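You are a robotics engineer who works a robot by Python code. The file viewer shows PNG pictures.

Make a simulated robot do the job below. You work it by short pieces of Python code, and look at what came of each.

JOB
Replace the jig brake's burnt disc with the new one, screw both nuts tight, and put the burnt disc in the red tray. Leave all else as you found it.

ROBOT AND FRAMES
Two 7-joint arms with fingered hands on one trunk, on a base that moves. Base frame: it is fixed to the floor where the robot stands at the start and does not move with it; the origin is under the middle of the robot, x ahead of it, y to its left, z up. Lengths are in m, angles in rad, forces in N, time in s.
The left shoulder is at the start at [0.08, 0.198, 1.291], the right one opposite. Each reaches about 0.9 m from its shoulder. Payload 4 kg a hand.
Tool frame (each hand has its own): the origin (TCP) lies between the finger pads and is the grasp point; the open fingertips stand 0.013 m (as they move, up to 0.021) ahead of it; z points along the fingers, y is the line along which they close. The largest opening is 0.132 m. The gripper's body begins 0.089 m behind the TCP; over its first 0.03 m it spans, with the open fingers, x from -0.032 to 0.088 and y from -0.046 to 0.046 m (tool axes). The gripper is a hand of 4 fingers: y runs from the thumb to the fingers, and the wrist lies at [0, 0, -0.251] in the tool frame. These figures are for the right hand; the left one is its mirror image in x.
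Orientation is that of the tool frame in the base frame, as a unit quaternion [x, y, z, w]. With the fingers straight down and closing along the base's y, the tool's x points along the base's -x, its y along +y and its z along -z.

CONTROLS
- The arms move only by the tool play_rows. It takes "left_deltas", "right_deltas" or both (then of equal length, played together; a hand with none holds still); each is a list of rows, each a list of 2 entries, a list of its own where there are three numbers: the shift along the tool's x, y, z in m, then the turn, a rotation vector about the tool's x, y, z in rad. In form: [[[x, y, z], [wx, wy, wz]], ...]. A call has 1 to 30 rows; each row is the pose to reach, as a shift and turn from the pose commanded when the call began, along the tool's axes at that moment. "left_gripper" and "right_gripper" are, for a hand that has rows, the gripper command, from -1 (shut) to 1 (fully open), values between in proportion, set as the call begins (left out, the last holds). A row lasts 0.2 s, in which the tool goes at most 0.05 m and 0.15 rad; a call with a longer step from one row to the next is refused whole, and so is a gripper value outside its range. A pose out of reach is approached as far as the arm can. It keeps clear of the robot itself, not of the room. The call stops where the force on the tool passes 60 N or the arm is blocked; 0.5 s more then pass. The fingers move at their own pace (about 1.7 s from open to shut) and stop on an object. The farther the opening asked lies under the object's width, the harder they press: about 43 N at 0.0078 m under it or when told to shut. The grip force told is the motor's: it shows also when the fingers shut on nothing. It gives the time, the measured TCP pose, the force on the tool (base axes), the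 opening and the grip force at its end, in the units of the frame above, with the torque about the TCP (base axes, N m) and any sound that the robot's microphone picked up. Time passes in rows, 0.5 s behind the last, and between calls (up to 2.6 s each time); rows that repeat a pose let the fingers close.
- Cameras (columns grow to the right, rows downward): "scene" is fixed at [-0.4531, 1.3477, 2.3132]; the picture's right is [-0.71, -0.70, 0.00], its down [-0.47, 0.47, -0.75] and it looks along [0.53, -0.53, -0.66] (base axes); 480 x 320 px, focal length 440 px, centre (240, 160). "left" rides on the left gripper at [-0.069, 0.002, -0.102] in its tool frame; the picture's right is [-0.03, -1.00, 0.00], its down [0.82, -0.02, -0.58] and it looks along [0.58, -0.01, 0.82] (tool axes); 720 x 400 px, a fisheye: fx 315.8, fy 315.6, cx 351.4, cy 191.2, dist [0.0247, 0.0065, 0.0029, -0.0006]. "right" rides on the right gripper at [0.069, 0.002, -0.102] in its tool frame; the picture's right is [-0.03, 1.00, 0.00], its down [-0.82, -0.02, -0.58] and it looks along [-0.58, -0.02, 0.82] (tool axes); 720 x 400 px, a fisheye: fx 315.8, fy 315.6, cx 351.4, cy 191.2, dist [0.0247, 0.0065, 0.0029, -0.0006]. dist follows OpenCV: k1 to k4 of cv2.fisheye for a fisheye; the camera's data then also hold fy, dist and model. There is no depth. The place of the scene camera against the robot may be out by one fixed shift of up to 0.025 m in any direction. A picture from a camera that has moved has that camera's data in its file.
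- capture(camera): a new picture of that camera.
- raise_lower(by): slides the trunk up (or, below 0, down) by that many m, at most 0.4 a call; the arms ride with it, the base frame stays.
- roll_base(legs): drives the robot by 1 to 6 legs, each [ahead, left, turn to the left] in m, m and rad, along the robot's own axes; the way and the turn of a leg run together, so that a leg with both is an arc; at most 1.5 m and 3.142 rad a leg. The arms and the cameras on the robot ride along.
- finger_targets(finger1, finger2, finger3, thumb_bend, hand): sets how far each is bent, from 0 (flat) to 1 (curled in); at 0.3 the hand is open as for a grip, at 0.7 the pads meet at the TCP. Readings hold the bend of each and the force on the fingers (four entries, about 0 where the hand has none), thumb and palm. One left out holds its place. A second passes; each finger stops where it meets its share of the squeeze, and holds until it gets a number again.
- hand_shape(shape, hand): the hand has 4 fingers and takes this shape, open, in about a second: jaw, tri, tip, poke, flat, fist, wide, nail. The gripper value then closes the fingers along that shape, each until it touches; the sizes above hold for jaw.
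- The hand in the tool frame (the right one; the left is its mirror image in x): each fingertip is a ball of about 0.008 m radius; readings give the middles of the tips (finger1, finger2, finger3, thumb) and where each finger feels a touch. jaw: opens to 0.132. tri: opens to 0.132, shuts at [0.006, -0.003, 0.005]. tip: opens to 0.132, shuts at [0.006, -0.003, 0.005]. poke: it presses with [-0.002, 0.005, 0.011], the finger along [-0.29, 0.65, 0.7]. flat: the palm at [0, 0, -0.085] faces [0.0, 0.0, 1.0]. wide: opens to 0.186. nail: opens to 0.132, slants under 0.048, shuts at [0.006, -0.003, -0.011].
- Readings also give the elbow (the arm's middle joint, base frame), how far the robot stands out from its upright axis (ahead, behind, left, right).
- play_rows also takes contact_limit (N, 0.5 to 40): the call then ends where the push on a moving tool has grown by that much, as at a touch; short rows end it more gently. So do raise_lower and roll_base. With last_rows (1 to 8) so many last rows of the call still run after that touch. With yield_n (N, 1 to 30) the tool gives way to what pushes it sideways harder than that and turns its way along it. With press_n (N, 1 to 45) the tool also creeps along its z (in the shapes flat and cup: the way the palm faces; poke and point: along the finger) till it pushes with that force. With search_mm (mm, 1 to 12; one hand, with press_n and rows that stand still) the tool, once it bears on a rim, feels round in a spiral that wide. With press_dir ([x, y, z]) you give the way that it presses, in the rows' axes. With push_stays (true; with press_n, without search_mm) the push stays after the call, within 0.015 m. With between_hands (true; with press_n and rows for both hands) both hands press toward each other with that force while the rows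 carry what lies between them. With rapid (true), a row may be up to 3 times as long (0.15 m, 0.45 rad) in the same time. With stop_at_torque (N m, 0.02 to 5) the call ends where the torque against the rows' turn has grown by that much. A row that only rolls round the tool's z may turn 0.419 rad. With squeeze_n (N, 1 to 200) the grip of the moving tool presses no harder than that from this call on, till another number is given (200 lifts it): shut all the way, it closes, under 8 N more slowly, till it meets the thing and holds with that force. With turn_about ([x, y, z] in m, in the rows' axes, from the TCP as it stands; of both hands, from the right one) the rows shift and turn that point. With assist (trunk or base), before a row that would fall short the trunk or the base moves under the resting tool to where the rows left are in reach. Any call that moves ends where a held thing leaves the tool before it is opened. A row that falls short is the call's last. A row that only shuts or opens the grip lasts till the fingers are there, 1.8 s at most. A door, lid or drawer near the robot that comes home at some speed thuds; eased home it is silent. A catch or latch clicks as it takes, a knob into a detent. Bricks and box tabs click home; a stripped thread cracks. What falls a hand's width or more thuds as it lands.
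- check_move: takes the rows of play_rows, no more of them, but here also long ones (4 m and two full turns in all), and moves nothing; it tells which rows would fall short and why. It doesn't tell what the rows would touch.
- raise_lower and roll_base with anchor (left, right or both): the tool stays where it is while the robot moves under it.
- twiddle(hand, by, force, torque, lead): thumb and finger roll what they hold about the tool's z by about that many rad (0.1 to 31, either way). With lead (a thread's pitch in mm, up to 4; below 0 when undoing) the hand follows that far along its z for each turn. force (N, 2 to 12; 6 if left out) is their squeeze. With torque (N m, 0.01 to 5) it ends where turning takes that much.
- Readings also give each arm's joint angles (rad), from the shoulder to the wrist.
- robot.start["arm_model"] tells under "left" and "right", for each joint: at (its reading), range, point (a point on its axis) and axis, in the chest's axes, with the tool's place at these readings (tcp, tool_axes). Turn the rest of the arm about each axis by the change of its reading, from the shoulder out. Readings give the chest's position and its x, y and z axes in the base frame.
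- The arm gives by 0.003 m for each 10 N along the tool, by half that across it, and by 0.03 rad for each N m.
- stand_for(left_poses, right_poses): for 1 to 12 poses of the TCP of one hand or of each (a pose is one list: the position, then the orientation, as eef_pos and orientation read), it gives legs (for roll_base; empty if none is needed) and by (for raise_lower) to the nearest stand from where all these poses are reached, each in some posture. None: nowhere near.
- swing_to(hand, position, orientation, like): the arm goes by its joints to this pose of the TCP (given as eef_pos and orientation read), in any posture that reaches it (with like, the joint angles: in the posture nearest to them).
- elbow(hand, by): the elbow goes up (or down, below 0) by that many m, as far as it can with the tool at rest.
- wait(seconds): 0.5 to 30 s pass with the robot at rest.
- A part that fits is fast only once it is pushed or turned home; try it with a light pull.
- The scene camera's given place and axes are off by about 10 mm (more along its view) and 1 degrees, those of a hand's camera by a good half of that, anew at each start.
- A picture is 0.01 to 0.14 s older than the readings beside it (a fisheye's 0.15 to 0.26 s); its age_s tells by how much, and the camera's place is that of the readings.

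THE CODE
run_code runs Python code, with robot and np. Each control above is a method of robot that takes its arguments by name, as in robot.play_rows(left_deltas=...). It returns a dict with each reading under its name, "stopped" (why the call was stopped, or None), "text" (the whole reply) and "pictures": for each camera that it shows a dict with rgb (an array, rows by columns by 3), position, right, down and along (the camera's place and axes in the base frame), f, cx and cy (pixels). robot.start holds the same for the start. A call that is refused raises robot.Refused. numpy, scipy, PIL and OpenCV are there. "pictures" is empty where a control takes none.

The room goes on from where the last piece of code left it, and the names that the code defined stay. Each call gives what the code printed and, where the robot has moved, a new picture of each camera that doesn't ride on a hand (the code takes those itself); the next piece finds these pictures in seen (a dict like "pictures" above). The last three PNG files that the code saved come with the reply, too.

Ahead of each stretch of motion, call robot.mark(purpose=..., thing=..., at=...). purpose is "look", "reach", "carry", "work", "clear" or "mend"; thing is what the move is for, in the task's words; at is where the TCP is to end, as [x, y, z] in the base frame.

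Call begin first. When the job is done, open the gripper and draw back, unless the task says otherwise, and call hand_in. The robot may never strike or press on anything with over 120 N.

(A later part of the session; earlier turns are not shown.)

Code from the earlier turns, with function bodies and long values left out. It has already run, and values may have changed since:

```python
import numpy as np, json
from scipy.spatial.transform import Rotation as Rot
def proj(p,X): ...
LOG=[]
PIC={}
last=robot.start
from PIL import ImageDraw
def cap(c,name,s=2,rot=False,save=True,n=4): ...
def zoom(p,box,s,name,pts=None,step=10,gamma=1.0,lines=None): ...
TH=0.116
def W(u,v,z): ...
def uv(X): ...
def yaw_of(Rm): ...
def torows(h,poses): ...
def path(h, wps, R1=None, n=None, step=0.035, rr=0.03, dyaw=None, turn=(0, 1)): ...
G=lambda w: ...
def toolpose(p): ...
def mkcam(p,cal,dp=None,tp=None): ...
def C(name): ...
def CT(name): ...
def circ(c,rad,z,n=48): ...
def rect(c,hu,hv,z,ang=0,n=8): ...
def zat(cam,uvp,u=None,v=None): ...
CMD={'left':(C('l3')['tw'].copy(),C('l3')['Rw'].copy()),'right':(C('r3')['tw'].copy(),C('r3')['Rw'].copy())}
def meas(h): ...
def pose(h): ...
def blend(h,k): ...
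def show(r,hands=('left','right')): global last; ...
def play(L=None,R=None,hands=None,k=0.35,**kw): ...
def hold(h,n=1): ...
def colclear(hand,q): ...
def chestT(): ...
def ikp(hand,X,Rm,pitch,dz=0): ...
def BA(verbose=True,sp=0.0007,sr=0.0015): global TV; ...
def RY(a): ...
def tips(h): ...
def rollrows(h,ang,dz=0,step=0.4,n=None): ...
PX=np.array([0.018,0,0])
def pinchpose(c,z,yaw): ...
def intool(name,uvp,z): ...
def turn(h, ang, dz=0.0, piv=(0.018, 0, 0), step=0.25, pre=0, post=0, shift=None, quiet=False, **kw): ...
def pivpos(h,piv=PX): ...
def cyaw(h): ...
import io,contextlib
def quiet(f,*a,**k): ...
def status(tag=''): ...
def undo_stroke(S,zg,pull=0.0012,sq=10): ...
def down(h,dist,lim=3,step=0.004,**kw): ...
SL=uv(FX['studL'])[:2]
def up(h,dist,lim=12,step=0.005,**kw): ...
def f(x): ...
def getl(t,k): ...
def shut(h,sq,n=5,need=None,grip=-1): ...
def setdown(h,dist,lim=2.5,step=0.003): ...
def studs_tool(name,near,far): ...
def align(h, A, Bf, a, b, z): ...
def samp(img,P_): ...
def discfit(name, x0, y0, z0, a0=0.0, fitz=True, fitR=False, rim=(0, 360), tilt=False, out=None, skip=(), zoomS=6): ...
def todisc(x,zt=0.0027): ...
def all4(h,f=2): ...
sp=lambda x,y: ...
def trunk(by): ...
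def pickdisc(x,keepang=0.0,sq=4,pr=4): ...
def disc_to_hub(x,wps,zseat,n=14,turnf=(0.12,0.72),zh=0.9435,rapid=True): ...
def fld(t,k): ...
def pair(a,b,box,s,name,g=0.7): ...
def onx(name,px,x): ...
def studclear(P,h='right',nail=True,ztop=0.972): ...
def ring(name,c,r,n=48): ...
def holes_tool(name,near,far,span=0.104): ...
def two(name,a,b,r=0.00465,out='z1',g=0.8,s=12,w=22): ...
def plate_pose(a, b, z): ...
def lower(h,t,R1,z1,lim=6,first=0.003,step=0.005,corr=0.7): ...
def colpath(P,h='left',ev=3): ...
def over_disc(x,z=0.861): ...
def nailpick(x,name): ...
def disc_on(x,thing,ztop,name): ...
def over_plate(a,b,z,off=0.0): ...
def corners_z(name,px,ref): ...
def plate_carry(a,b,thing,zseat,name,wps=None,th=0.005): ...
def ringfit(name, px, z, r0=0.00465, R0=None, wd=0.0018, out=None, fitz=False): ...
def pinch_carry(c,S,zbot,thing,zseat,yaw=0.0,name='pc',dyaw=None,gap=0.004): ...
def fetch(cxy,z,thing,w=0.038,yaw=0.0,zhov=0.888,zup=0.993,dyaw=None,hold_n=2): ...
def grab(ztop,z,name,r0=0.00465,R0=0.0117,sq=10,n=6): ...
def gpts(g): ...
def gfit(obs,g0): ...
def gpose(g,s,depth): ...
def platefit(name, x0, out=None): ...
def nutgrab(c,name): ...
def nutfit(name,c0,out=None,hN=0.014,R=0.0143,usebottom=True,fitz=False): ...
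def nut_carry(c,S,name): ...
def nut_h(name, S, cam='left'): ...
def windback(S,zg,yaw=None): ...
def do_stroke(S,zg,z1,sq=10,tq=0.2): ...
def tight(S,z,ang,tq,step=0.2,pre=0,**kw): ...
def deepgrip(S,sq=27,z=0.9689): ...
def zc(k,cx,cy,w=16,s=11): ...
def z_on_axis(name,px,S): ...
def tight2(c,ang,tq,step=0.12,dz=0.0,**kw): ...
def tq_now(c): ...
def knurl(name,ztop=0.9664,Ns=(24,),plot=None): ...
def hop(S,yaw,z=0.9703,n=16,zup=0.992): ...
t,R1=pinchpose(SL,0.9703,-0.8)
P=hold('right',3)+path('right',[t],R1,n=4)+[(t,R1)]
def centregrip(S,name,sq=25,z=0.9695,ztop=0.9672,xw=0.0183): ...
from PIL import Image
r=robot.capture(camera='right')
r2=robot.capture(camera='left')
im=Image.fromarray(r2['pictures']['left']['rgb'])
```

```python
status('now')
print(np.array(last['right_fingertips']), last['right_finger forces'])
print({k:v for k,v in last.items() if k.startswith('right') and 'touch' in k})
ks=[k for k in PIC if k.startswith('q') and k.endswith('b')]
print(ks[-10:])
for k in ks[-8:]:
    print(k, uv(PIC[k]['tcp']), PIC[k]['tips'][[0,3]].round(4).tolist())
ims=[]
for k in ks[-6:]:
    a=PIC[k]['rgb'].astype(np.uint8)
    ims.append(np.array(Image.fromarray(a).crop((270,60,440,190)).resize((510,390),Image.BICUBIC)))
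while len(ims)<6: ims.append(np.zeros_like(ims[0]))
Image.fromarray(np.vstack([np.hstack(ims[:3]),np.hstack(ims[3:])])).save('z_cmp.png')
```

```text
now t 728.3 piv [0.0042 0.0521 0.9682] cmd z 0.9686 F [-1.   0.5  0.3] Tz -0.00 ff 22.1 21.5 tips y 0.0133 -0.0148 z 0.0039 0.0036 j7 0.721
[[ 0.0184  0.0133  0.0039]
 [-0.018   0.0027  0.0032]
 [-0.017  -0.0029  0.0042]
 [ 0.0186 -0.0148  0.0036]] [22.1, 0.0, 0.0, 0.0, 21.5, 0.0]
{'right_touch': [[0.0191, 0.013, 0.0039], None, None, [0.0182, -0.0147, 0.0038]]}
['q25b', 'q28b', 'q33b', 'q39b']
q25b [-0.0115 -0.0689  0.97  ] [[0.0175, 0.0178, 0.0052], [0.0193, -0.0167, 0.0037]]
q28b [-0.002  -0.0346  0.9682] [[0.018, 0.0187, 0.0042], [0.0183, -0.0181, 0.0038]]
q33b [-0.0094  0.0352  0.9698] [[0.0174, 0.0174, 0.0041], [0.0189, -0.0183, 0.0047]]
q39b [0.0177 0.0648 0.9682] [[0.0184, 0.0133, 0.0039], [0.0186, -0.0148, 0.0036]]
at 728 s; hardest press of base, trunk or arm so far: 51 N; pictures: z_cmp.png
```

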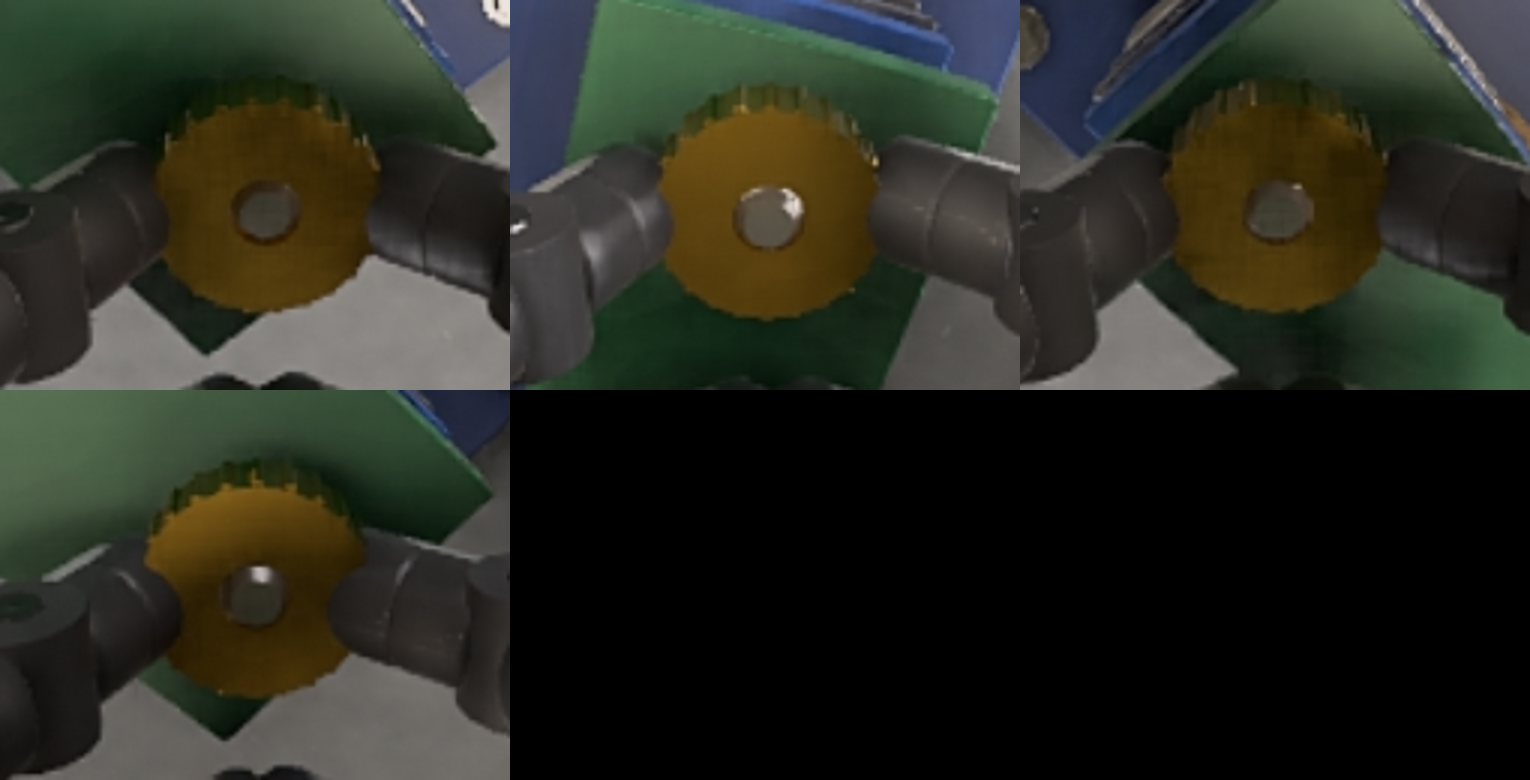

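```python
robot.mark(purpose='mend',thing='left nut',at=[float(x) for x in meas('right')[0]])
r=quiet(lambda: turn('right',0.25,piv=(0.0186,-0.0004,0),step=0.13,pre=3,right_gripper=G(0.046)))
status('open')
cap('right','q40',n=6,save=False); p,Rm=meas('right')
c=nutfit('q40',[0.0175,0,p[2]-0.9662],usebottom=False,R=0.014); print(c, uv(p+Rm@c), 'yaw',cyaw('right'))
zoom('q40',(250,50,460,210),5,'z1')
```

```text
open t 730.9 piv [0.0046 0.0526 0.9694] cmd z 0.9686 F [-0.2  0.5  1.8] Tz -0.00 ff 0.0 0.0 tips y 0.0316 -0.0319 z 0.0058 0.005 j7 0.48
nut q40 [ 0.0194 -0.0001  0.0032] n 42 res top 0.03 bottom 0.00 rms 0.19
[ 0.0194 -0.0001  0.0032] [0.004  0.0514 0.9661] yaw -0.551057565461178
at 731 s; hardest press of base, trunk or arm so far: 51 N; pictures: scene, z1.png
```

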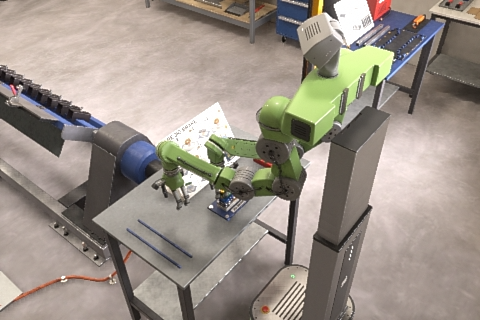

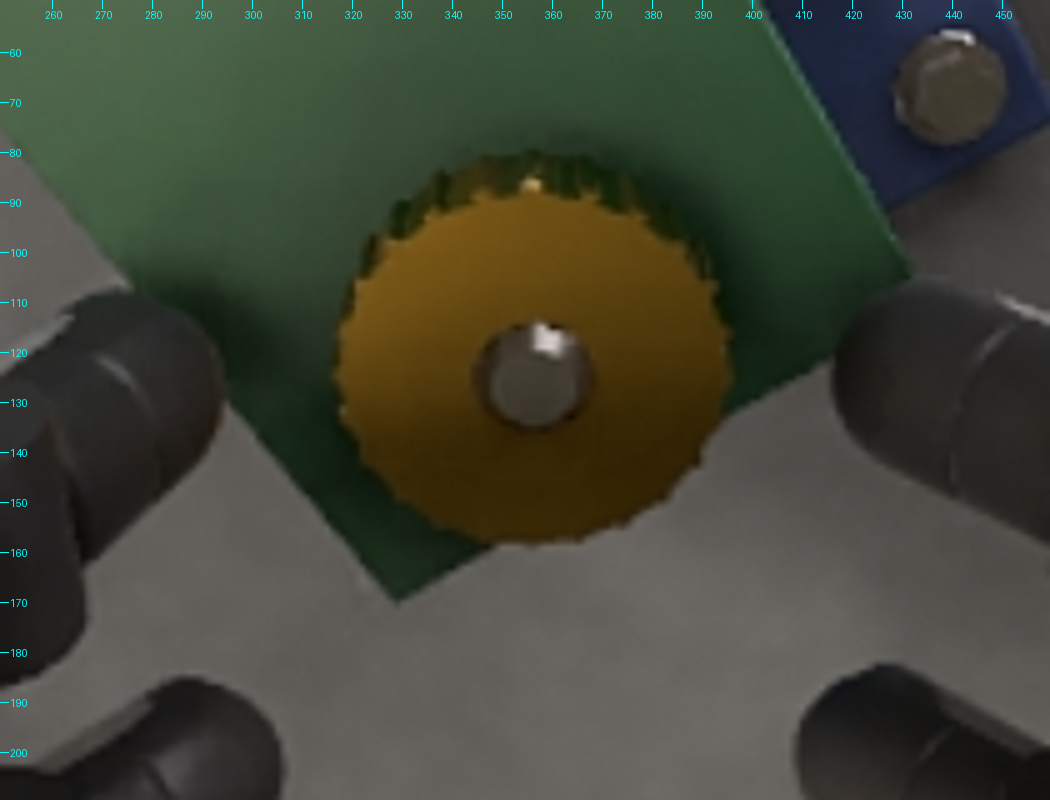

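```python
robot.mark(purpose='reach',thing='left nut',at=[float(x) for x in meas('right')[0]])
c=centregrip(SL,'q41',z=0.9686,ztop=0.9662,xw=0.0185)
print(c,last['right_touch'])
```

```text
nut q41 [ 0.0194 -0.0001  0.0032] n 42 res top 0.02 bottom 0.00 rms 0.19
  nut at [0.004  0.0514 0.9661]
grip t 733.7 piv [0.0043 0.0511 0.968 ] cmd z 0.9681 F [1.1 3.3 1.8] Tz -0.02 ff 23.4 23.0 tips y 0.0156 -0.0144 z 0.0041 0.0043 j7 0.483
nut q41b [0.0176 0.0003 0.0019] n 42 res top -0.00 bottom 0.00 rms 0.17
[0.0176 0.0003 0.0019] [[0.0177, 0.0129, 0.005], None, None, [0.0191, -0.0126, 0.0043]]
at 734 s; hardest press of base, trunk or arm so far: 51 N; pictures: scene, z1.png
```

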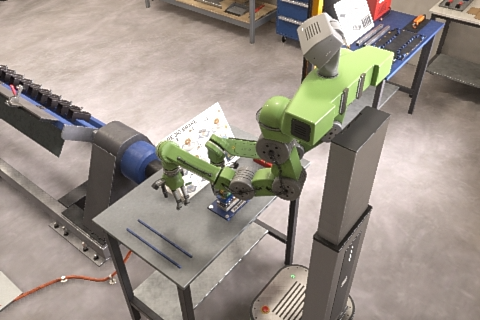

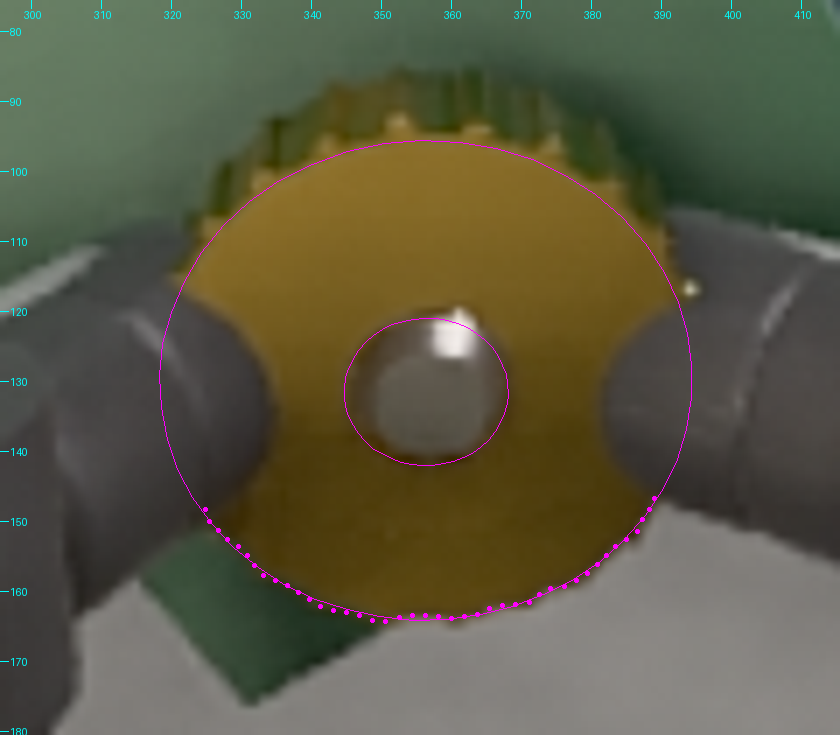

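```python
robot.mark(purpose='work',thing='left nut',at=[float(x) for x in meas('right')[0]])
r=tight2(np.array([0.0181,0.0003,0]),-0.8,0.43,step=0.1,dz=-0.0002,contact_limit=20)
print(r['text'][:400])
cap('right','q42',n=6,save=False); p,Rm=meas('right')
c=nutfit('q42',[0.0175,0,p[2]-0.9662],usebottom=False,R=0.014,out='z1'); print(c,last['right_touch'])
```

```text
None [] yaw -1.35 torque about nut 0.16
 tight t 736.4 piv [0.0028 0.051  0.9688] cmd z 0.9679 F [-0.3 -1.1  0.7] Tz 0.16 ff 23.3 25.0 tips y 0.0142 -0.0148 z 0.0037 0.0035 j7 1.208
time: 736.4
left_eef_pos: [0.628, 0.6595, 1.0238]
left_orientation: [-0.676, 0.737, 0.0, -0.002]
left_force: [0.0, 0.5, 0.5]
left_ft_torque: [-0.03, 0.03, 0.04]
left_grip_width: 0.0706
left_grasp_force: 0.1
left_shape: jaw
left_bend: [0.48, 0.48, 0.49, 0.48]
left_finger forces: [0.0, 0.0, 0.0, 0.0, 0.0, 0.1]
left_fingertips: [[-0.0178, 0.0442, 0.0048], [0.0185, 0.0438, 0.0055], [0.0178, -0.0431, 0
nut q42 [ 0.0155 -0.0004  0.0027] n 42 res top 0.01 bottom 0.00 rms 0.14
[ 0.0155 -0.0004  0.0027] [[0.0176, 0.0132, 0.0036], None, None, [0.0175, -0.0144, 0.0036]]
at 736 s; hardest press of base, trunk or arm so far: 51 N; pictures: scene, z1.png
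```

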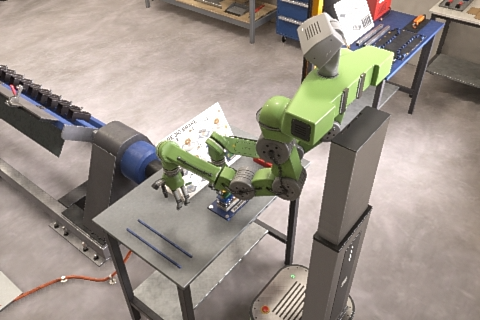

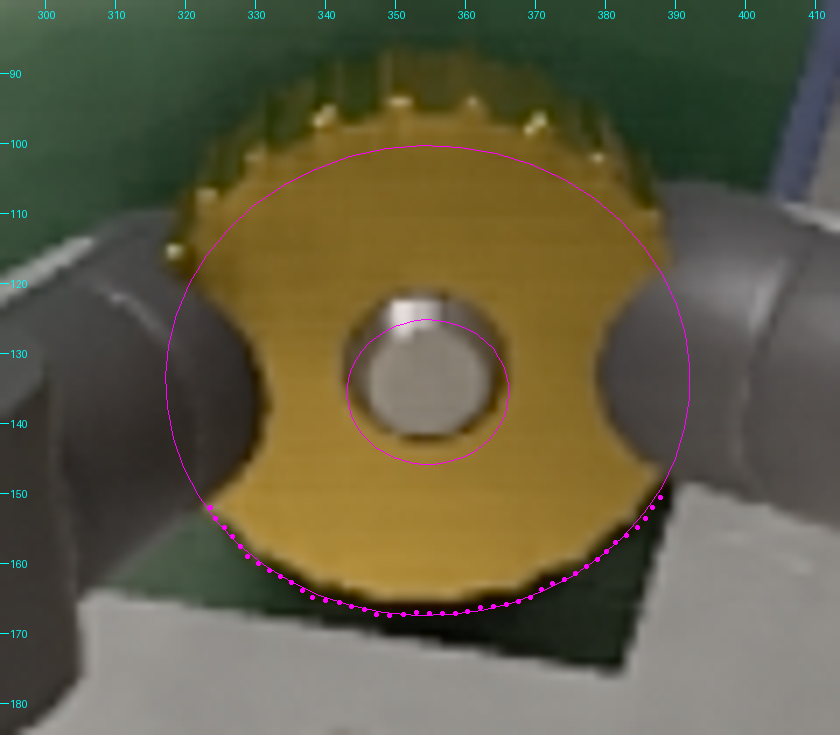

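```python
import re,ast
for t in LOG[-36:]:
    d={}
    for l in t.split('\n'):
        if ':' in l:
            k,v=l.split(':',1); d[k]=v.strip()
    try:
        p=np.array(ast.literal_eval(d['right_eef_pos'])); q=np.array(ast.literal_eval(d['right_orientation'])); Rm=Rot.from_quat(q).as_matrix()
        F=np.array(ast.literal_eval(d['right_force'])); T=np.array(ast.literal_eval(d['right_ft_torque'])); tp=np.array(ast.literal_eval(d['right_fingertips'])); ff=ast.literal_eval(d['right_finger forces'])
        yaw=(yaw_of(Rm)-TH-np.pi/2+np.pi)%(2*np.pi)-np.pi
        ex=[l for l in t.split('\n') if not l.startswith(('left_','right_','time','trunk travel','robot x','stands out','chest ','left joints','right joints','hardest','stops so'))]
        print(d['time'],uv(p+Rm@PX),'yaw %.2f'%yaw,'F',F,'Tz %.2f'%(T-np.cross(Rm@PX,F))[2],'ty',tp[0,1],tp[3,1],'ff',ff[0],ff[4],'gf',d['right_grasp_force'],d['right_touch'],ex)
    except Exception as e: print('err',e)
for k in ['q32','q33','q33b','q34','q35','q36','q37','q38','q39','q39b','q40','q41','q41b','q42']:
    try: knurl(k,ztop=0.9662)
    except Exception as e: print(k,e)
```

```text
624.8 [ 0.0023 -0.0496  0.9907] yaw 2.44 F [ 0.3 -0.2 -0.8] Tz -0.04 ty 0.0198 -0.0162 ff 8.8 8.8 gf 9.9 [[0.0187, 0.0158, 0.0045], -, -, [0.0183, -0.0108, 0.005]] []
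625.9 [ 0.0012 -0.0534  0.988 ] yaw 2.44 F [ 0.   0.5 -0.5] Tz 0.01 ty 0.0198 -0.0162 ff 8.8 8.8 gf 9.8 [[0.0193, 0.0154, 0.0049], -, -, [0.0185, -0.0115, 0.0047]] []
628.4 [ 0.001  -0.0545  0.9751] yaw 2.44 F [-0.5 -0.7 -0.4] Tz 0.05 ty 0.0198 -0.0165 ff 9.1 9.2 gf 10.0 [[0.0188, 0.0149, 0.0048], -, -, [0.018, -0.0112, 0.0045]] ["stopped in row 9 (right hand): the force on the tool changed by as much as was asked; the commanded pose now lies on the row's line, as far along as the tool got"]
633.3 [ 0.002  -0.0536  0.9721] yaw -3.06 F [ 2.4 -2.1  2.1] Tz 0.00 ty 0.0198 -0.016 ff 9.5 7.5 gf 9.9 [[0.0178, 0.0147, 0.0046], -, -, [0.0179, -0.0116, 0.0054]] []
err 'right_touch'
644.9 [ 0.002  -0.0549  0.9708] yaw -3.06 F [ 1.5 -2.7  0. ] Tz 0.04 ty 0.0189 -0.0182 ff 9.0 7.7 gf 10.2 [[0.0199, 0.0136, 0.0041], -, -, [0.0175, -0.0122, 0.0049]] []
err 'right_touch'
656.0 [ 0.0025 -0.0532  0.9704] yaw -3.05 F [-0.4  1.  -0.5] Tz -0.01 ty 0.0188 -0.0183 ff 7.3 7.5 gf 9.0 [[0.0194, 0.0139, 0.0049], -, -, [0.0182, -0.0118, 0.005]] []
err 'right_touch'
667.3 [ 0.0031 -0.0545  0.9706] yaw -3.05 F [1.6 1.3 0.1] Tz 0.00 ty 0.0185 -0.0167 ff 17.8 15.5 gf 17.7 [[0.0184, 0.013, 0.0063], -, -, [0.0186, -0.0121, 0.0043]] []
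err 'right_touch'
err 'right_touch'
674.7 [ 0.0011 -0.0549  0.9707] yaw 2.44 F [-0.3  0.1 -0.9] Tz -0.02 ty 0.0201 -0.0186 ff 3.1 2.8 gf 24.8 [[0.0186, 0.0141, 0.0049], -, -, [0.0178, -0.0118, 0.005]] []
675.2 [ 0.0001 -0.0551  0.9699] yaw 2.44 F [ 0.1 -0.8 -0.4] Tz 0.01 ty 0.0178 -0.0167 ff 22.2 22.1 gf 25.0 [[0.0186, 0.0145, 0.0053], -, -, [0.0189, -0.0118, 0.0035]] []
681.4 [ 0.0029 -0.0536  0.9707] yaw -0.85 F [4.3 6.7 1. ] Tz 0.00 ty 0.0185 -0.0175 ff 23.8 22.2 gf 25.1 [[0.0178, 0.0134, 0.0045], -, -, [0.0177, -0.0129, 0.0041]] []
685.9 [ 0.0017 -0.0533  0.968 ] yaw -3.05 F [-0.6 -7.4 -0.4] Tz 0.06 ty 0.0185 -0.0175 ff 23.4 24.3 gf 24.6 [[0.0181, 0.0129, 0.0045], -, -, [0.0181, -0.0127, 0.0035]] []
err 'right_touch'
693.3 [ 0.003  -0.0521  0.9685] yaw 0.30 F [-0.1 -0.2  0.6] Tz -0.05 ty 0.0174 -0.0184 ff 7.1 6.7 gf 25.2 [[0.0188, 0.0131, 0.0043], -, -, [0.0177, -0.0141, 0.0051]] []
693.8 [ 0.0033 -0.0518  0.9683] yaw 0.30 F [-0.1 -0.3  0.1] Tz -0.06 ty 0.0187 -0.0181 ff 22.5 22.2 gf 25.1 [[0.019, 0.0138, 0.0041], -, -, [0.0178, -0.0124, 0.0037]] []
699.2 [ 0.0027 -0.0532  0.9683] yaw -1.02 F [ 3.2 -2.2  0.7] Tz 0.05 ty 0.0164 -0.0181 ff 21.6 25.3 gf 25.5 [[0.0176, 0.0119, 0.0036], -, -, [0.0175, -0.014, 0.0033]] ['stopped in row 14 (right hand): the torque grew by the amount asked; the commanded pose is now the measured one']
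700.3 [ 0.0035 -0.0527  0.969 ] yaw -1.31 F [ 1.5 -2.8  0.8] Tz 0.25 ty 0.0164 -0.0183 ff 22.8 25.8 gf 25.4 [[0.019, 0.012, 0.0046], -, -, [0.0177, -0.0144, 0.0038]] []
701.8 [ 0.0024 -0.0527  0.9694] yaw -1.71 F [ 2.8 -3.8  0.6] Tz 0.30 ty 0.0164 -0.0197 ff 23.1 27.1 gf 24.8 [[0.0182, 0.0122, 0.0043], -, -, [0.0183, -0.0137, 0.0036]] []
703.5 [ 0.0028 -0.0524  0.9679] yaw -2.16 F [-1.2 -6.   2.2] Tz 0.37 ty 0.0164 -0.0192 ff 23.3 29.5 gf 24.9 [[0.0184, 0.0116, 0.0046], -, -, [0.0195, -0.0154, 0.0038]] []
err 'right_touch'
711.6 [0.0022 0.049  0.9703] yaw 2.45 F [0.2 0.9 0.2] Tz 0.00 ty 0.0188 -0.0192 ff 3.1 3.1 gf 4.5 [[0.019, 0.0128, 0.0043], -, -, [0.0166, -0.0135, 0.0058]] []
712.1 [0.0021 0.0491 0.9698] yaw 2.45 F [-0.6  0.4 -1. ] Tz -0.07 ty 0.0174 -0.0183 ff 21.0 21.4 gf 25.1 [[0.019, 0.0135, 0.0042], -, -, [0.0175, -0.013, 0.0041]] []
713.9 [0.002  0.0499 0.9703] yaw 2.06 F [-0.2  2.6 -0.8] Tz 0.12 ty 0.0169 -0.0187 ff 21.0 23.7 gf 25.0 [[0.0184, 0.0129, 0.004], -, -, [0.0182, -0.0133, 0.0035]] []
717.6 [0.0005 0.0491 0.9689] yaw 0.56 F [0.8 4.2 0.4] Tz 0.25 ty 0.0162 -0.019 ff 22.2 26.2 gf 25.0 [[0.0173, 0.0116, 0.0039], -, -, [0.0181, -0.0141, 0.0044]] []
720.3 [0.0013 0.0499 0.9689] yaw -0.44 F [ 3.4  2.  -0.8] Tz 0.33 ty 0.0167 -0.0194 ff 25.3 27.3 gf 25.2 [[0.0173, 0.0125, 0.0039], -, -, [0.0195, -0.0144, 0.0042]] []
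err 'right_touch'
err 'right_touch'
727.8 [0.0045 0.0523 0.9684] yaw -0.80 F [-0.9  0.5  0. ] Tz -0.03 ty 0.0155 -0.0167 ff 5.5 4.8 gf 25.2 [[0.0191, 0.012, 0.0036], -, -, [0.0178, -0.0148, 0.0043]] []
728.3 [0.0048 0.0523 0.9681] yaw -0.80 F [-1.   0.2  0.3] Tz -0.00 ty 0.0133 -0.0148 ff 22.1 21.5 gf 25.3 [[0.0191, 0.013, 0.0039], -, -, [0.0182, -0.0147, 0.0038]] []
err 'right_touch'
733.7 [0.0031 0.0506 0.9681] yaw -0.55 F [-0.8  0.  -0.5] Tz -0.02 ty 0.0156 -0.0144 ff 23.4 23.0 gf 24.9 [[0.0177, 0.0129, 0.005], -, -, [0.0191, -0.0126, 0.0043]] []
736.4 [0.0028 0.0513 0.9692] yaw -1.34 F [-0.2 -1.1  0.7] Tz 0.16 ty 0.0142 -0.0148 ff 23.3 25.0 gf 25.1 [[0.0176, 0.0132, 0.0036], -, -, [0.0175, -0.0144, 0.0036]] []
q32 yaw -2.157 (N, amp mm, tool phase, world phase) [(24, np.float64(0.094), np.float64(-0.041), np.float64(0.24))]
q33 yaw 2.450 (N, amp mm, tool phase, world phase) [(24, np.float64(0.081), np.float64(0.032), np.float64(0.062))]
q33b yaw 2.449 (N, amp mm, tool phase, world phase) [(24, np.float64(0.098), np.float64(0.026), np.float64(0.067))]
q34 yaw 2.057 (N, amp mm, tool phase, world phase) [(24, np.float64(0.075), np.float64(0.099), np.float64(0.125))]
q35 yaw 0.561 (N, amp mm, tool phase, world phase) [(24, np.float64(0.103), np.float64(0.031), np.float64(0.006))]
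q36 yaw -0.439 (N, amp mm, tool phase, world phase) [(24, np.float64(0.083), np.float64(-0.107), np.float64(0.192))]
q37 yaw -0.874 (N, amp mm, tool phase, world phase) [(24, np.float64(0.206), np.float64(-0.085), np.float64(0.259))]
q38 yaw -0.874 (N, amp mm, tool phase, world phase) [(24, np.float64(0.113), np.float64(-0.091), np.float64(0.003))]
q39 yaw -0.802 (N, amp mm, tool phase, world phase) [(24, np.float64(0.094), np.float64(-0.074), np.float64(0.057))]
q39b yaw -0.802 (N, amp mm, tool phase, world phase) [(24, np.float64(0.098), np.float64(0.037), np.float64(0.208))]
q40 yaw -0.549 (N, amp mm, tool phase, world phase) [(24, np.float64(0.095), np.float64(-0.005), np.float64(0.242))]
q41 yaw -0.549 (N, amp mm, tool phase, world phase) [(24, np.float64(0.089), np.float64(-0.005), np.float64(0.241))]
q41b yaw -0.550 (N, amp mm, tool phase, world phase) [(24, np.float64(0.118), np.float64(-0.104), np.float64(0.078))]
q42 yaw -1.345 (N, amp mm, tool phase, world phase) [(24, np.float64(0.042), np.float64(-0.081), np.float64(0.045))]
at 736 s; hardest press of base, trunk or arm so far: 51 N; pictures: none, as the robot has not moved
```

```python
for t in LOG[-9:-3]:
    print('\n'.join(l for l in t.split('\n') if not l.startswith(('left_','trunk','robot x','stands','chest','right joints','right_elbow'))))
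    print('---')
print([ (t.split('\n')[0], [l for l in t.split('\n') if 'heard' in l or 'sound' in l]) for t in LOG if 'heard' in t or 'sound' in t])
ims=[]
names=['q33','q33b','q35','q36','q37','q38','q39','q40','q42']
for k in names:
    a=(255*(PIC[k]['rgb']/255)**0.7).astype(np.uint8)
    im=Image.fromarray(a).crop((285,60,425,190)).resize((560,520),Image.BICUBIC); ImageDraw.Draw(im).text((5,5),k+' z %.4f'%PIC[k]['tcp'][2],fill=(255,255,255))
    ims.append(np.array(im))
Image.fromarray(np.vstack([np.hstack(ims[:3]),np.hstack(ims[3:6]),np.hstack(ims[6:])])).save('z_cmp.png')
```

```text
time: 717.6
right_eef_pos: [0.5601, 0.4634, 0.9689]
right_orientation: [0.902, -0.433, 0.002, -0.002]
right_force: [0.8, 4.2, 0.4]
right_ft_torque: [0.08, 0.01, 0.31]
right_grip_width: 0.0143
right_grasp_force: 25.0
right_shape: tip
right_bend: [0.65, 0.72, 0.71, 0.63]
right_finger forces: [22.2, 0.0, 0.0, 0.0, 26.2, 0.0]
right_fingertips: [[0.0185, 0.0162, 0.0042], [-0.0182, 0.004, 0.0055], [-0.0177, -0.0048, 0.0049], [0.0175, -0.019, 0.0046]]
right_touch: [[0.0173, 0.0116, 0.0039], -, -, [0.0181, -0.0141, 0.0044]]
right_joint angles: [-0.862, -0.026, 0.874, 0.998, 2.276, 2.33, -0.559]
hardest press of base, trunk or arm so far: 51 N
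stops so far: 1
---
time: 720.3
right_eef_pos: [0.5777, 0.4673, 0.969]
right_orientation: [-0.584, 0.812, -0.002, 0.004]
right_force: [3.4, 2.0, -0.8]
right_ft_torque: [0.03, 0.02, 0.38]
right_grip_width: 0.0142
right_grasp_force: 25.2
right_shape: tip
right_bend: [0.65, 0.72, 0.71, 0.63]
right_finger forces: [25.3, 0.0, 0.0, 0.1, 27.3, 0.0]
right_fingertips: [[0.0179, 0.0167, 0.0039], [-0.0182, 0.004, 0.0055], [-0.0177, -0.0048, 0.0049], [0.018, -0.0194, 0.0032]]
right_touch: [[0.0173, 0.0125, 0.0039], -, -, [0.0195, -0.0144, 0.0042]]
right_joint angles: [-0.836, 0.093, 0.691, 1.093, 2.238, 2.382, 0.377]
hardest press of base, trunk or arm so far: 51 N
stops so far: 1
---
time: 722.8
right_eef_pos: [0.5729, 0.4532, 0.9708]
right_orientation: [-0.395, 0.918, -0.007, -0.008]
right_force: [-3.4, -4.1, 0.9]
right_ft_torque: [-0.03, 0.01, -0.03]
right_grip_width: 0.007
right_grasp_force: 25.0
right_shape: tip
right_bend: [0.74, 0.71, 0.73, 0.67]
right_finger forces: [0.1, 0.0, 0.0, 0.1, 0.0, 0.0]
right_fingertips: [[0.0176, 0.0003, -0.0011], [-0.0182, 0.004, 0.0055], [-0.0183, 0.0, 0.003], [0.0192, -0.007, 0.0004]]
right_joint angles: [-0.826, 0.089, 0.661, 1.143, 2.175, 2.47, 0.737]
hardest press of base, trunk or arm so far: 51 N
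stops so far: 2, the hardest at 75 N
stopped in row 7 (right hand): the force on the tool passed its limit at 75 N (the readings are from after the stop); the commanded pose is now the measured one
---
time: 725.6
right_eef_pos: [0.5837, 0.4656, 0.9717]
right_orientation: [-0.428, 0.904, -0.001, 0.004]
right_force: [-0.5, 0.6, -0.2]
right_ft_torque: [-0.01, 0.02, -0.01]
right_grip_width: 0.0432
right_grasp_force: 0.1
right_shape: tip
right_bend: [0.56, 0.57, 0.57, 0.57]
right_finger forces: [0.0, 0.0, 0.1, 0.1, 0.0, 0.0]
right_fingertips: [[0.0175, 0.0304, 0.0057], [-0.0179, 0.0289, 0.0047], [-0.0179, -0.0289, 0.005], [0.0188, -0.0298, 0.0048]]
right_joint angles: [-0.822, 0.127, 0.632, 1.131, 2.22, 2.407, 0.707]
hardest press of base, trunk or arm so far: 51 N
stops so far: 2, the hardest at 75 N
---
time: 727.8
right_eef_pos: [0.5863, 0.4669, 0.9685]
right_orientation: [-0.428, 0.904, -0.001, 0.004]
right_force: [-0.9, 0.5, 0.0]
right_mean force: [1.28, 2.35, 1.37]
right_ft_torque: [0.03, 0.01, -0.05]
right_grip_width: 0.0119
right_grasp_force: 25.2
right_shape: tip
right_bend: [0.66, 0.72, 0.72, 0.64]
right_finger forces: [5.5, 0.0, 0.0, 0.1, 4.8, 0.1]
right_fingertips: [[0.0186, 0.0155, 0.0038], [-0.0177, 0.0043, 0.0044], [-0.0176, -0.0055, 0.004], [0.0173, -0.0167, 0.0049]]
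right_touch: [[0.0191, 0.012, 0.0036], -, -, [0.0178, -0.0148, 0.0043]]
right_joint angles: [-0.822, 0.138, 0.62, 1.126, 2.231, 2.395, 0.717]
hardest press of base, trunk or arm so far: 51 N
stops so far: 2, the hardest at 75 N
---
time: 728.3
right_eef_pos: [0.5866, 0.4669, 0.9682]
right_orientation: [-0.428, 0.904, 0.0, 0.004]
right_force: [-1.0, 0.2, 0.3]
right_mean force: [-1.01, 0.34, 0.27]
right_ft_torque: [0.05, 0.0, -0.02]
right_grip_width: 0.0108
right_grasp_force: 25.3
right_shape: tip
right_bend: [0.67, 0.72, 0.72, 0.64]
right_finger forces: [22.1, 0.0, 0.0, 0.0, 21.5, 0.0]
right_fingertips: [[0.0184, 0.0133, 0.0039], [-0.018, 0.0027, 0.0032], [-0.017, -0.0029, 0.0042], [0.0186, -0.0148, 0.0036]]
right_touch: [[0.0191, 0.013, 0.0039], -, -, [0.0182, -0.0147, 0.0038]]
right_joint angles: [-0.82, 0.136, 0.618, 1.127, 2.232, 2.391, 0.721]
hardest press of base, trunk or arm so far: 51 N
stops so far: 2, the hardest at 75 N
---
[('time: 192.6', ['heard: thud'])]
at 736 s; hardest press of base, trunk or arm so far: 51 N; pictures: z_cmp.png
```

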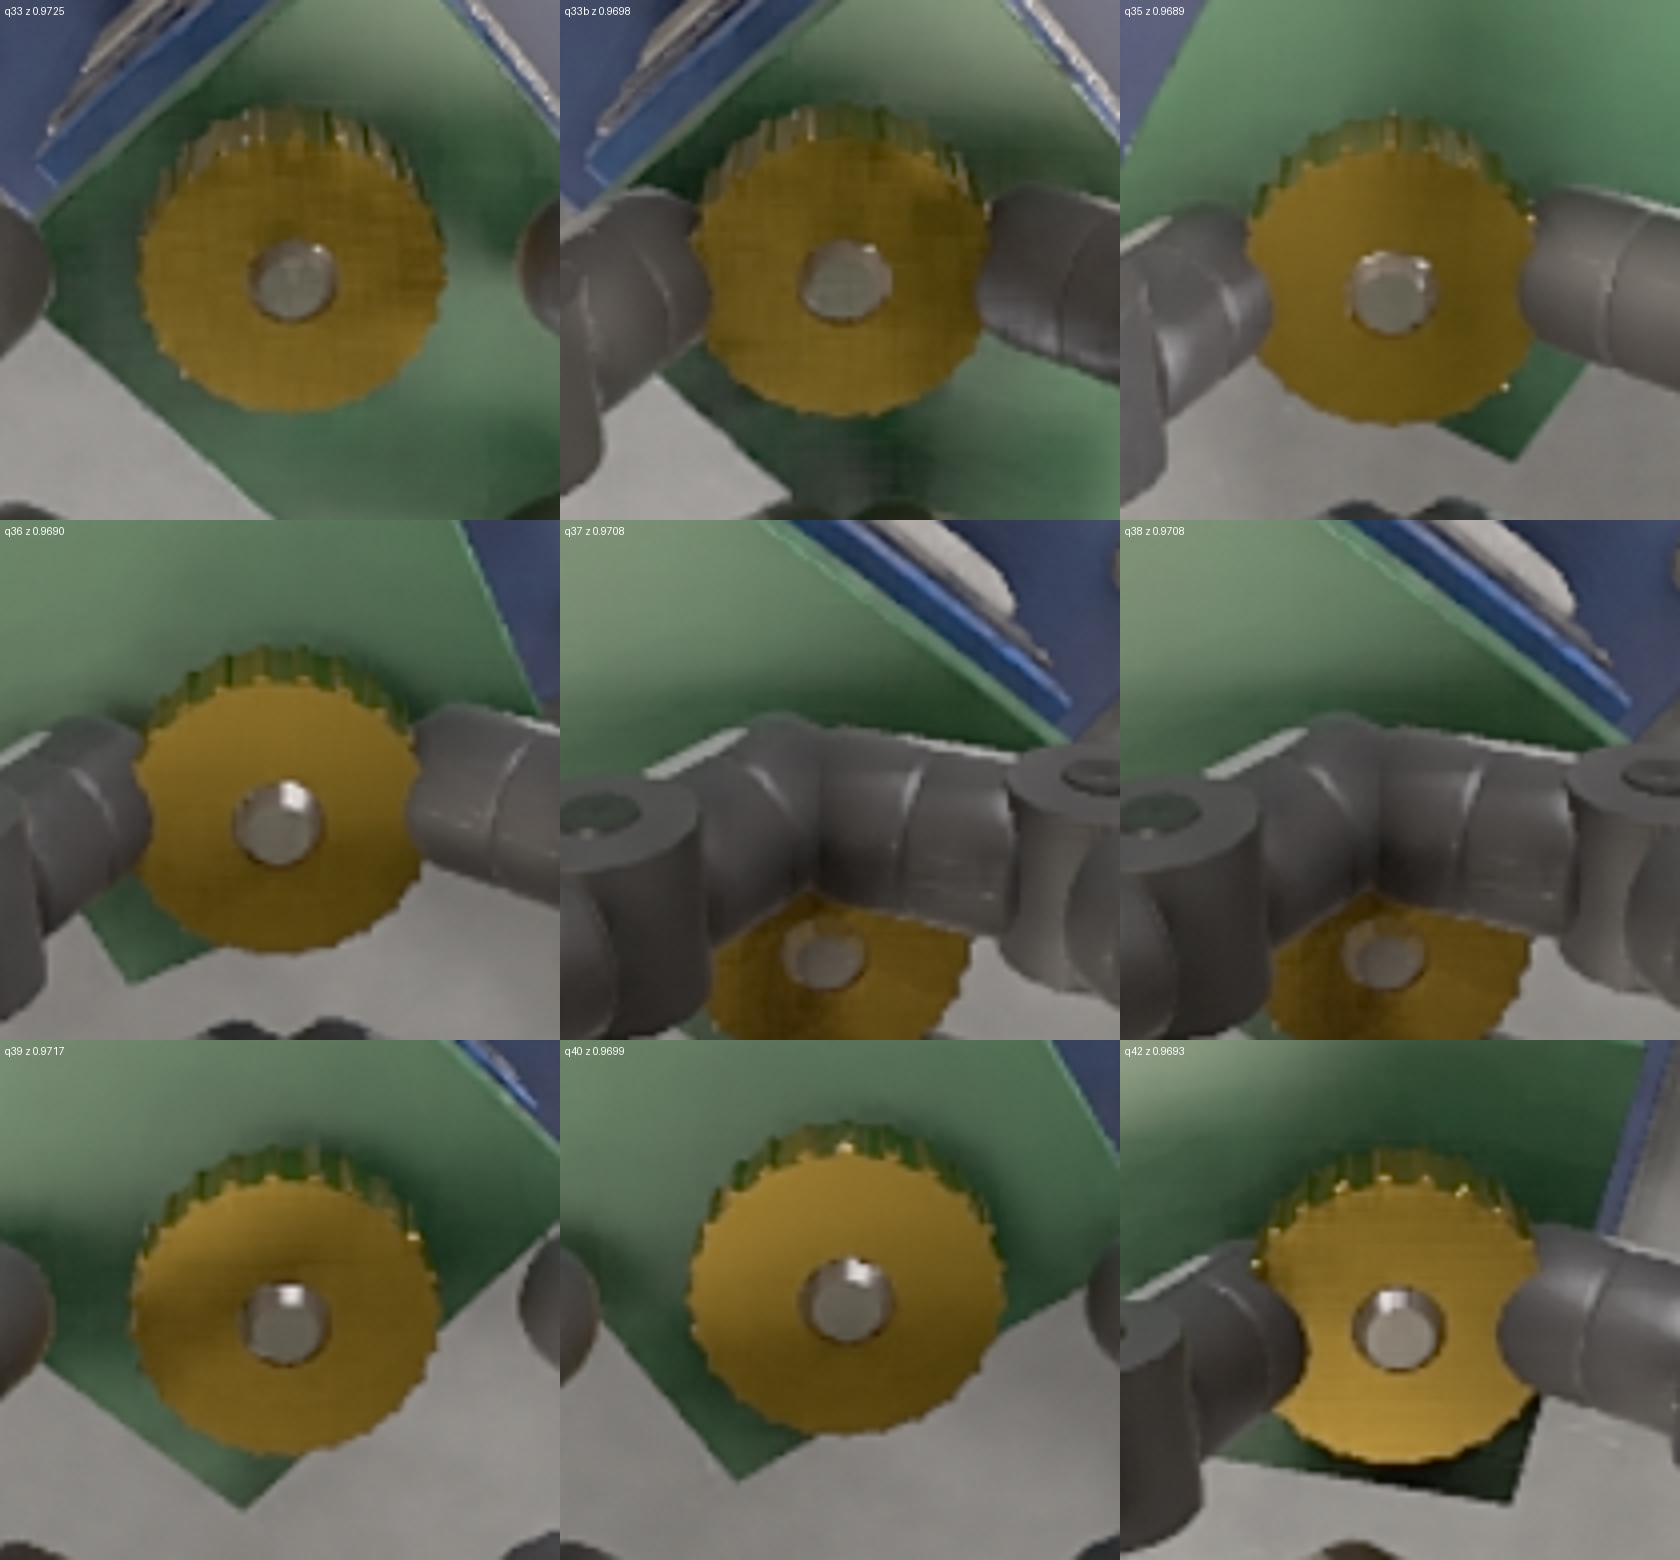

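```python
import matplotlib; matplotlib.use('Agg')
```

```text
Traceback (most recent call last):
  File "code191", line 1, in <module>
    import matplotlib; matplotlib.use('Agg')
    ^^^^^^^^^^^^^^^^^
ModuleNotFoundError: No module named 'matplotlib'
at 736 s; hardest press of base, trunk or arm so far: 51 N; pictures: none, as the robot has not moved
```

```python
def rect(name,c,half=0.018,n=480,gamma=0.7):
    cam=CT(name); xs=np.linspace(half,-half,n); ys=np.linspace(-half,half,n)
    XX,YY=np.meshgrid(xs,ys,indexing='ij'); P3=np.c_[XX.ravel()+c[0],YY.ravel()+c[1],np.full(n*n,c[2])]
    q=proj(cam,P3).astype(np.float32)
    import cv2
    im=cv2.remap(PIC[name]['rgb'].astype(np.float32),q[:,0].reshape(n,n),q[:,1].reshape(n,n),cv2.INTER_CUBIC)
    return (255*(np.clip(im,0,255)/255)**gamma)
ims=[]; names=['q31','q32','q33','q34','q35','q36','q39','q39b','q40','q41b','q42','q28b']
for k in names:
    p,Rm=toolpose(PIC[k])
    with contextlib.redirect_stdout(io.StringIO()): c=nutfit(k,[0.0175,0,p[2]-0.9662],usebottom=False,R=0.014)
    if k=='q42': c[0]+=0.0013
    a=rect(k,c,n=400).astype(np.uint8); im=Image.fromarray(a); d=ImageDraw.Draw(im); d.text((4,4),k+' %s'%c.round(4),fill=(255,255,255))
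    for R_ in (0.014,0.0043):
        s=R_/0.018*200; d.ellipse([200-s,200-s,200+s,200+s],outline=(255,0,255))
    ims.append(np.array(im))
Image.fromarray(np.vstack([np.hstack(ims[i:i+4]) for i in (0,4,8)])).save('z_cmp.png')
```

```text
at 736 s; hardest press of base, trunk or arm so far: 51 N; pictures: z_cmp.png
```

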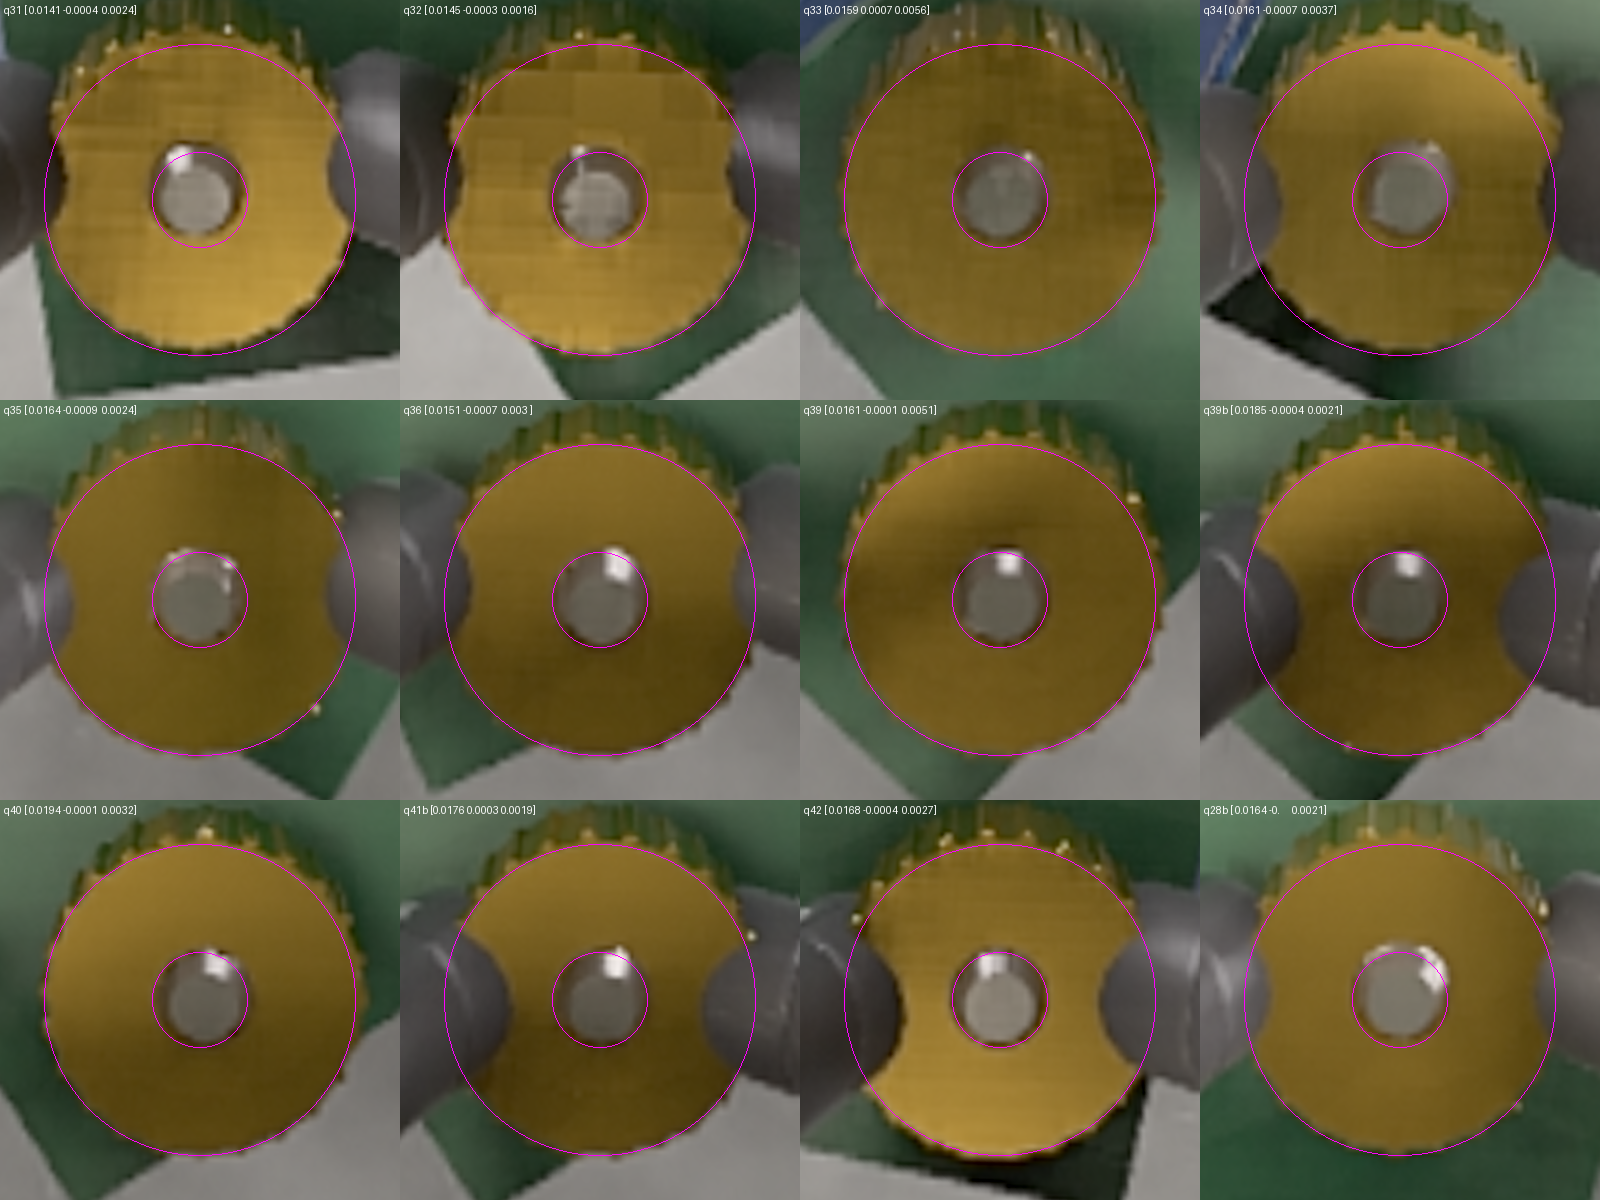

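```python
def teeth(name,ztop=0.9662,c=None):
    # knurl phase from the near (upper) rim of the top face
    p,Rm=toolpose(PIC[name])
    if c is None:
        with contextlib.redirect_stdout(io.StringIO()): c=nutfit(name,[0.0175,0,p[2]-ztop],usebottom=False,R=0.014)
    return c
def sheet(names,cs=None,out='z_cmp'):
    ims=[]
    for i,k in enumerate(names):
        c=teeth(k) if cs is None or cs[i] is None else cs[i]
        a=rect(k,c,n=480,half=0.02).astype(np.uint8); im=Image.fromarray(a); d=ImageDraw.Draw(im); d.text((4,4),k+' %s'%np.round(c,4),fill=(255,255,255))
        d.line([240,0,240,40],fill=(255,0,255)); d.line([240,440,240,480],fill=(255,0,255))
        ims.append(np.array(im))
    Image.fromarray(np.hstack(ims)).save(out+'.png')
r=tight2(np.array([0.0172,-0.0003,0]),-0.39,0.30,step=0.13,dz=-0.0002,contact_limit=20)
cap('right','q43',n=6,save=False); print(last['right_touch'])
knurl('q43',ztop=0.9662)
sheet(['q41b','q42','q43'])
```

```text
stopped in row 3 (right hand): the force on the tool changed by as much as was asked; the commanded pose now lies on the row's line, as far along as the tool got [] yaw -1.74 torque about nut 0.02
 tight t 738.0 piv [0.017  0.0487 0.967 ] cmd z 0.9676 F [17.6  0.5 -0.7] Tz 0.03 ff 19.0 14.9 tips y 0.0039 -0.0048 z 0.0015 0.0024 j7 1.574
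[[0.0209, 0.0026, 0.0022], None, None, [0.022, -0.0079, 0.0052]]
code147:15: RuntimeWarning: Mean of empty slice.
  zz=np.array(zz); print('nut',name,c,'n',len(pts),'res top %.2f bottom %.2f rms %.2f'%(s.fun[zz==0].mean(),s.fun[zz>0].mean() if (zz>0).any() else 0,np.sqrt(np.mean(s.fun**2))))
numpy/_core/_methods.py:144: RuntimeWarning: invalid value encountered in scalar divide
  ret = ret.dtype.type(ret / rcount)
numpy/_core/fromnumeric.py:3860: RuntimeWarning: Mean of empty slice.
  return _methods._mean(a, axis=axis, dtype=dtype,
q43 yaw -1.742 (N, amp mm, tool phase, world phase) [(24, np.float64(0.295), np.float64(0.055), np.float64(0.036))]
at 738 s; hardest press of base, trunk or arm so far: 51 N; pictures: scene, z_cmp.png
```

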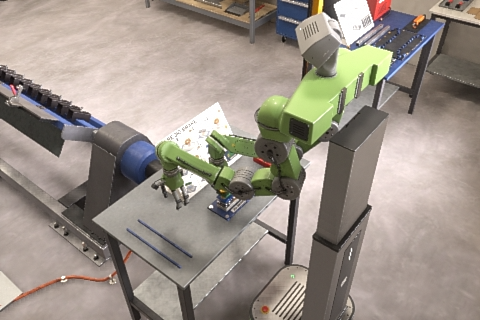

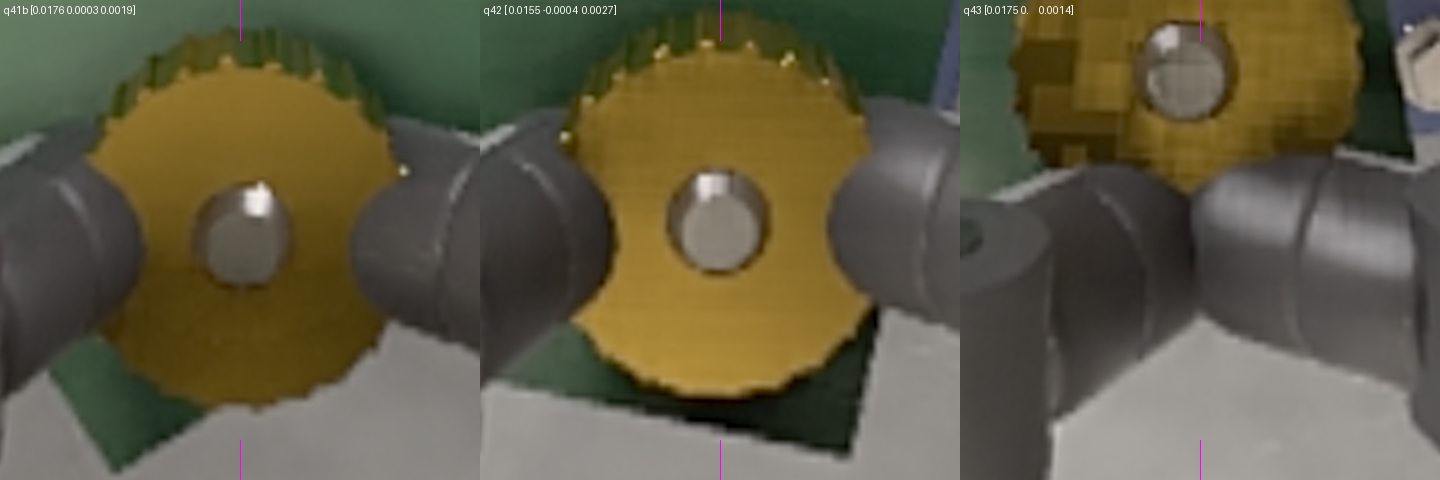

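```python
robot.mark(purpose='mend',thing='left nut',at=[float(x) for x in W(*SL,0.972)])
p,Rm=meas('right'); pc,Rc=CMD['right']
print('cmd',uv(pc),'meas',uv(p))
tgt=W(SL[0]+0.0005,SL[1]+0.0003,0.9705)-Rc@PX
rows=[(pc,Rc)]*4+[(pc+(tgt-pc)*f,Rc) for f in (0.4,0.8,1,1)]
r=quiet(play,R=rows,right_gripper=G(0.046),k=0.3)
status('open')
cap('right','q44',n=6,save=False); p,Rm=meas('right')
c=nutfit('q44',[0.0175,0,p[2]-0.9662],usebottom=False,R=0.014); print(c, uv(p+Rm@c), 'yaw',cyaw('right'))
knurl('q44',ztop=0.9662)
zoom('q44',(250,50,460,210),5,'z1')
cap('left','l44',n=6,save=False); zoom('l44',(270,250,410,400),7,'z2')
```

```text
cmd [0.0347 0.0457 0.9676] meas [0.0347 0.0457 0.9676]
open t 741.9 piv [-0.0039  0.0524  0.9722] cmd z 0.9725 F [-0.  -0.1 -0.3] Tz 0.03 ff 0.0 0.0 tips y 0.0307 -0.0315 z 0.0056 0.0053 j7 1.56
nut q44 [0.0132 0.0009 0.0063] n 6 res top 0.00 bottom 0.00 rms 0.13
[0.0132 0.0009 0.0063] [0.0011 0.0525 0.966 ] yaw -1.7365231180846648
q44 yaw -1.737 (N, amp mm, tool phase, world phase) [(24, np.float64(0.07), np.float64(0.068), np.float64(0.029))]
at 742 s; hardest press of base, trunk or arm so far: 51 N; pictures: scene, z1.png, z2.png
```

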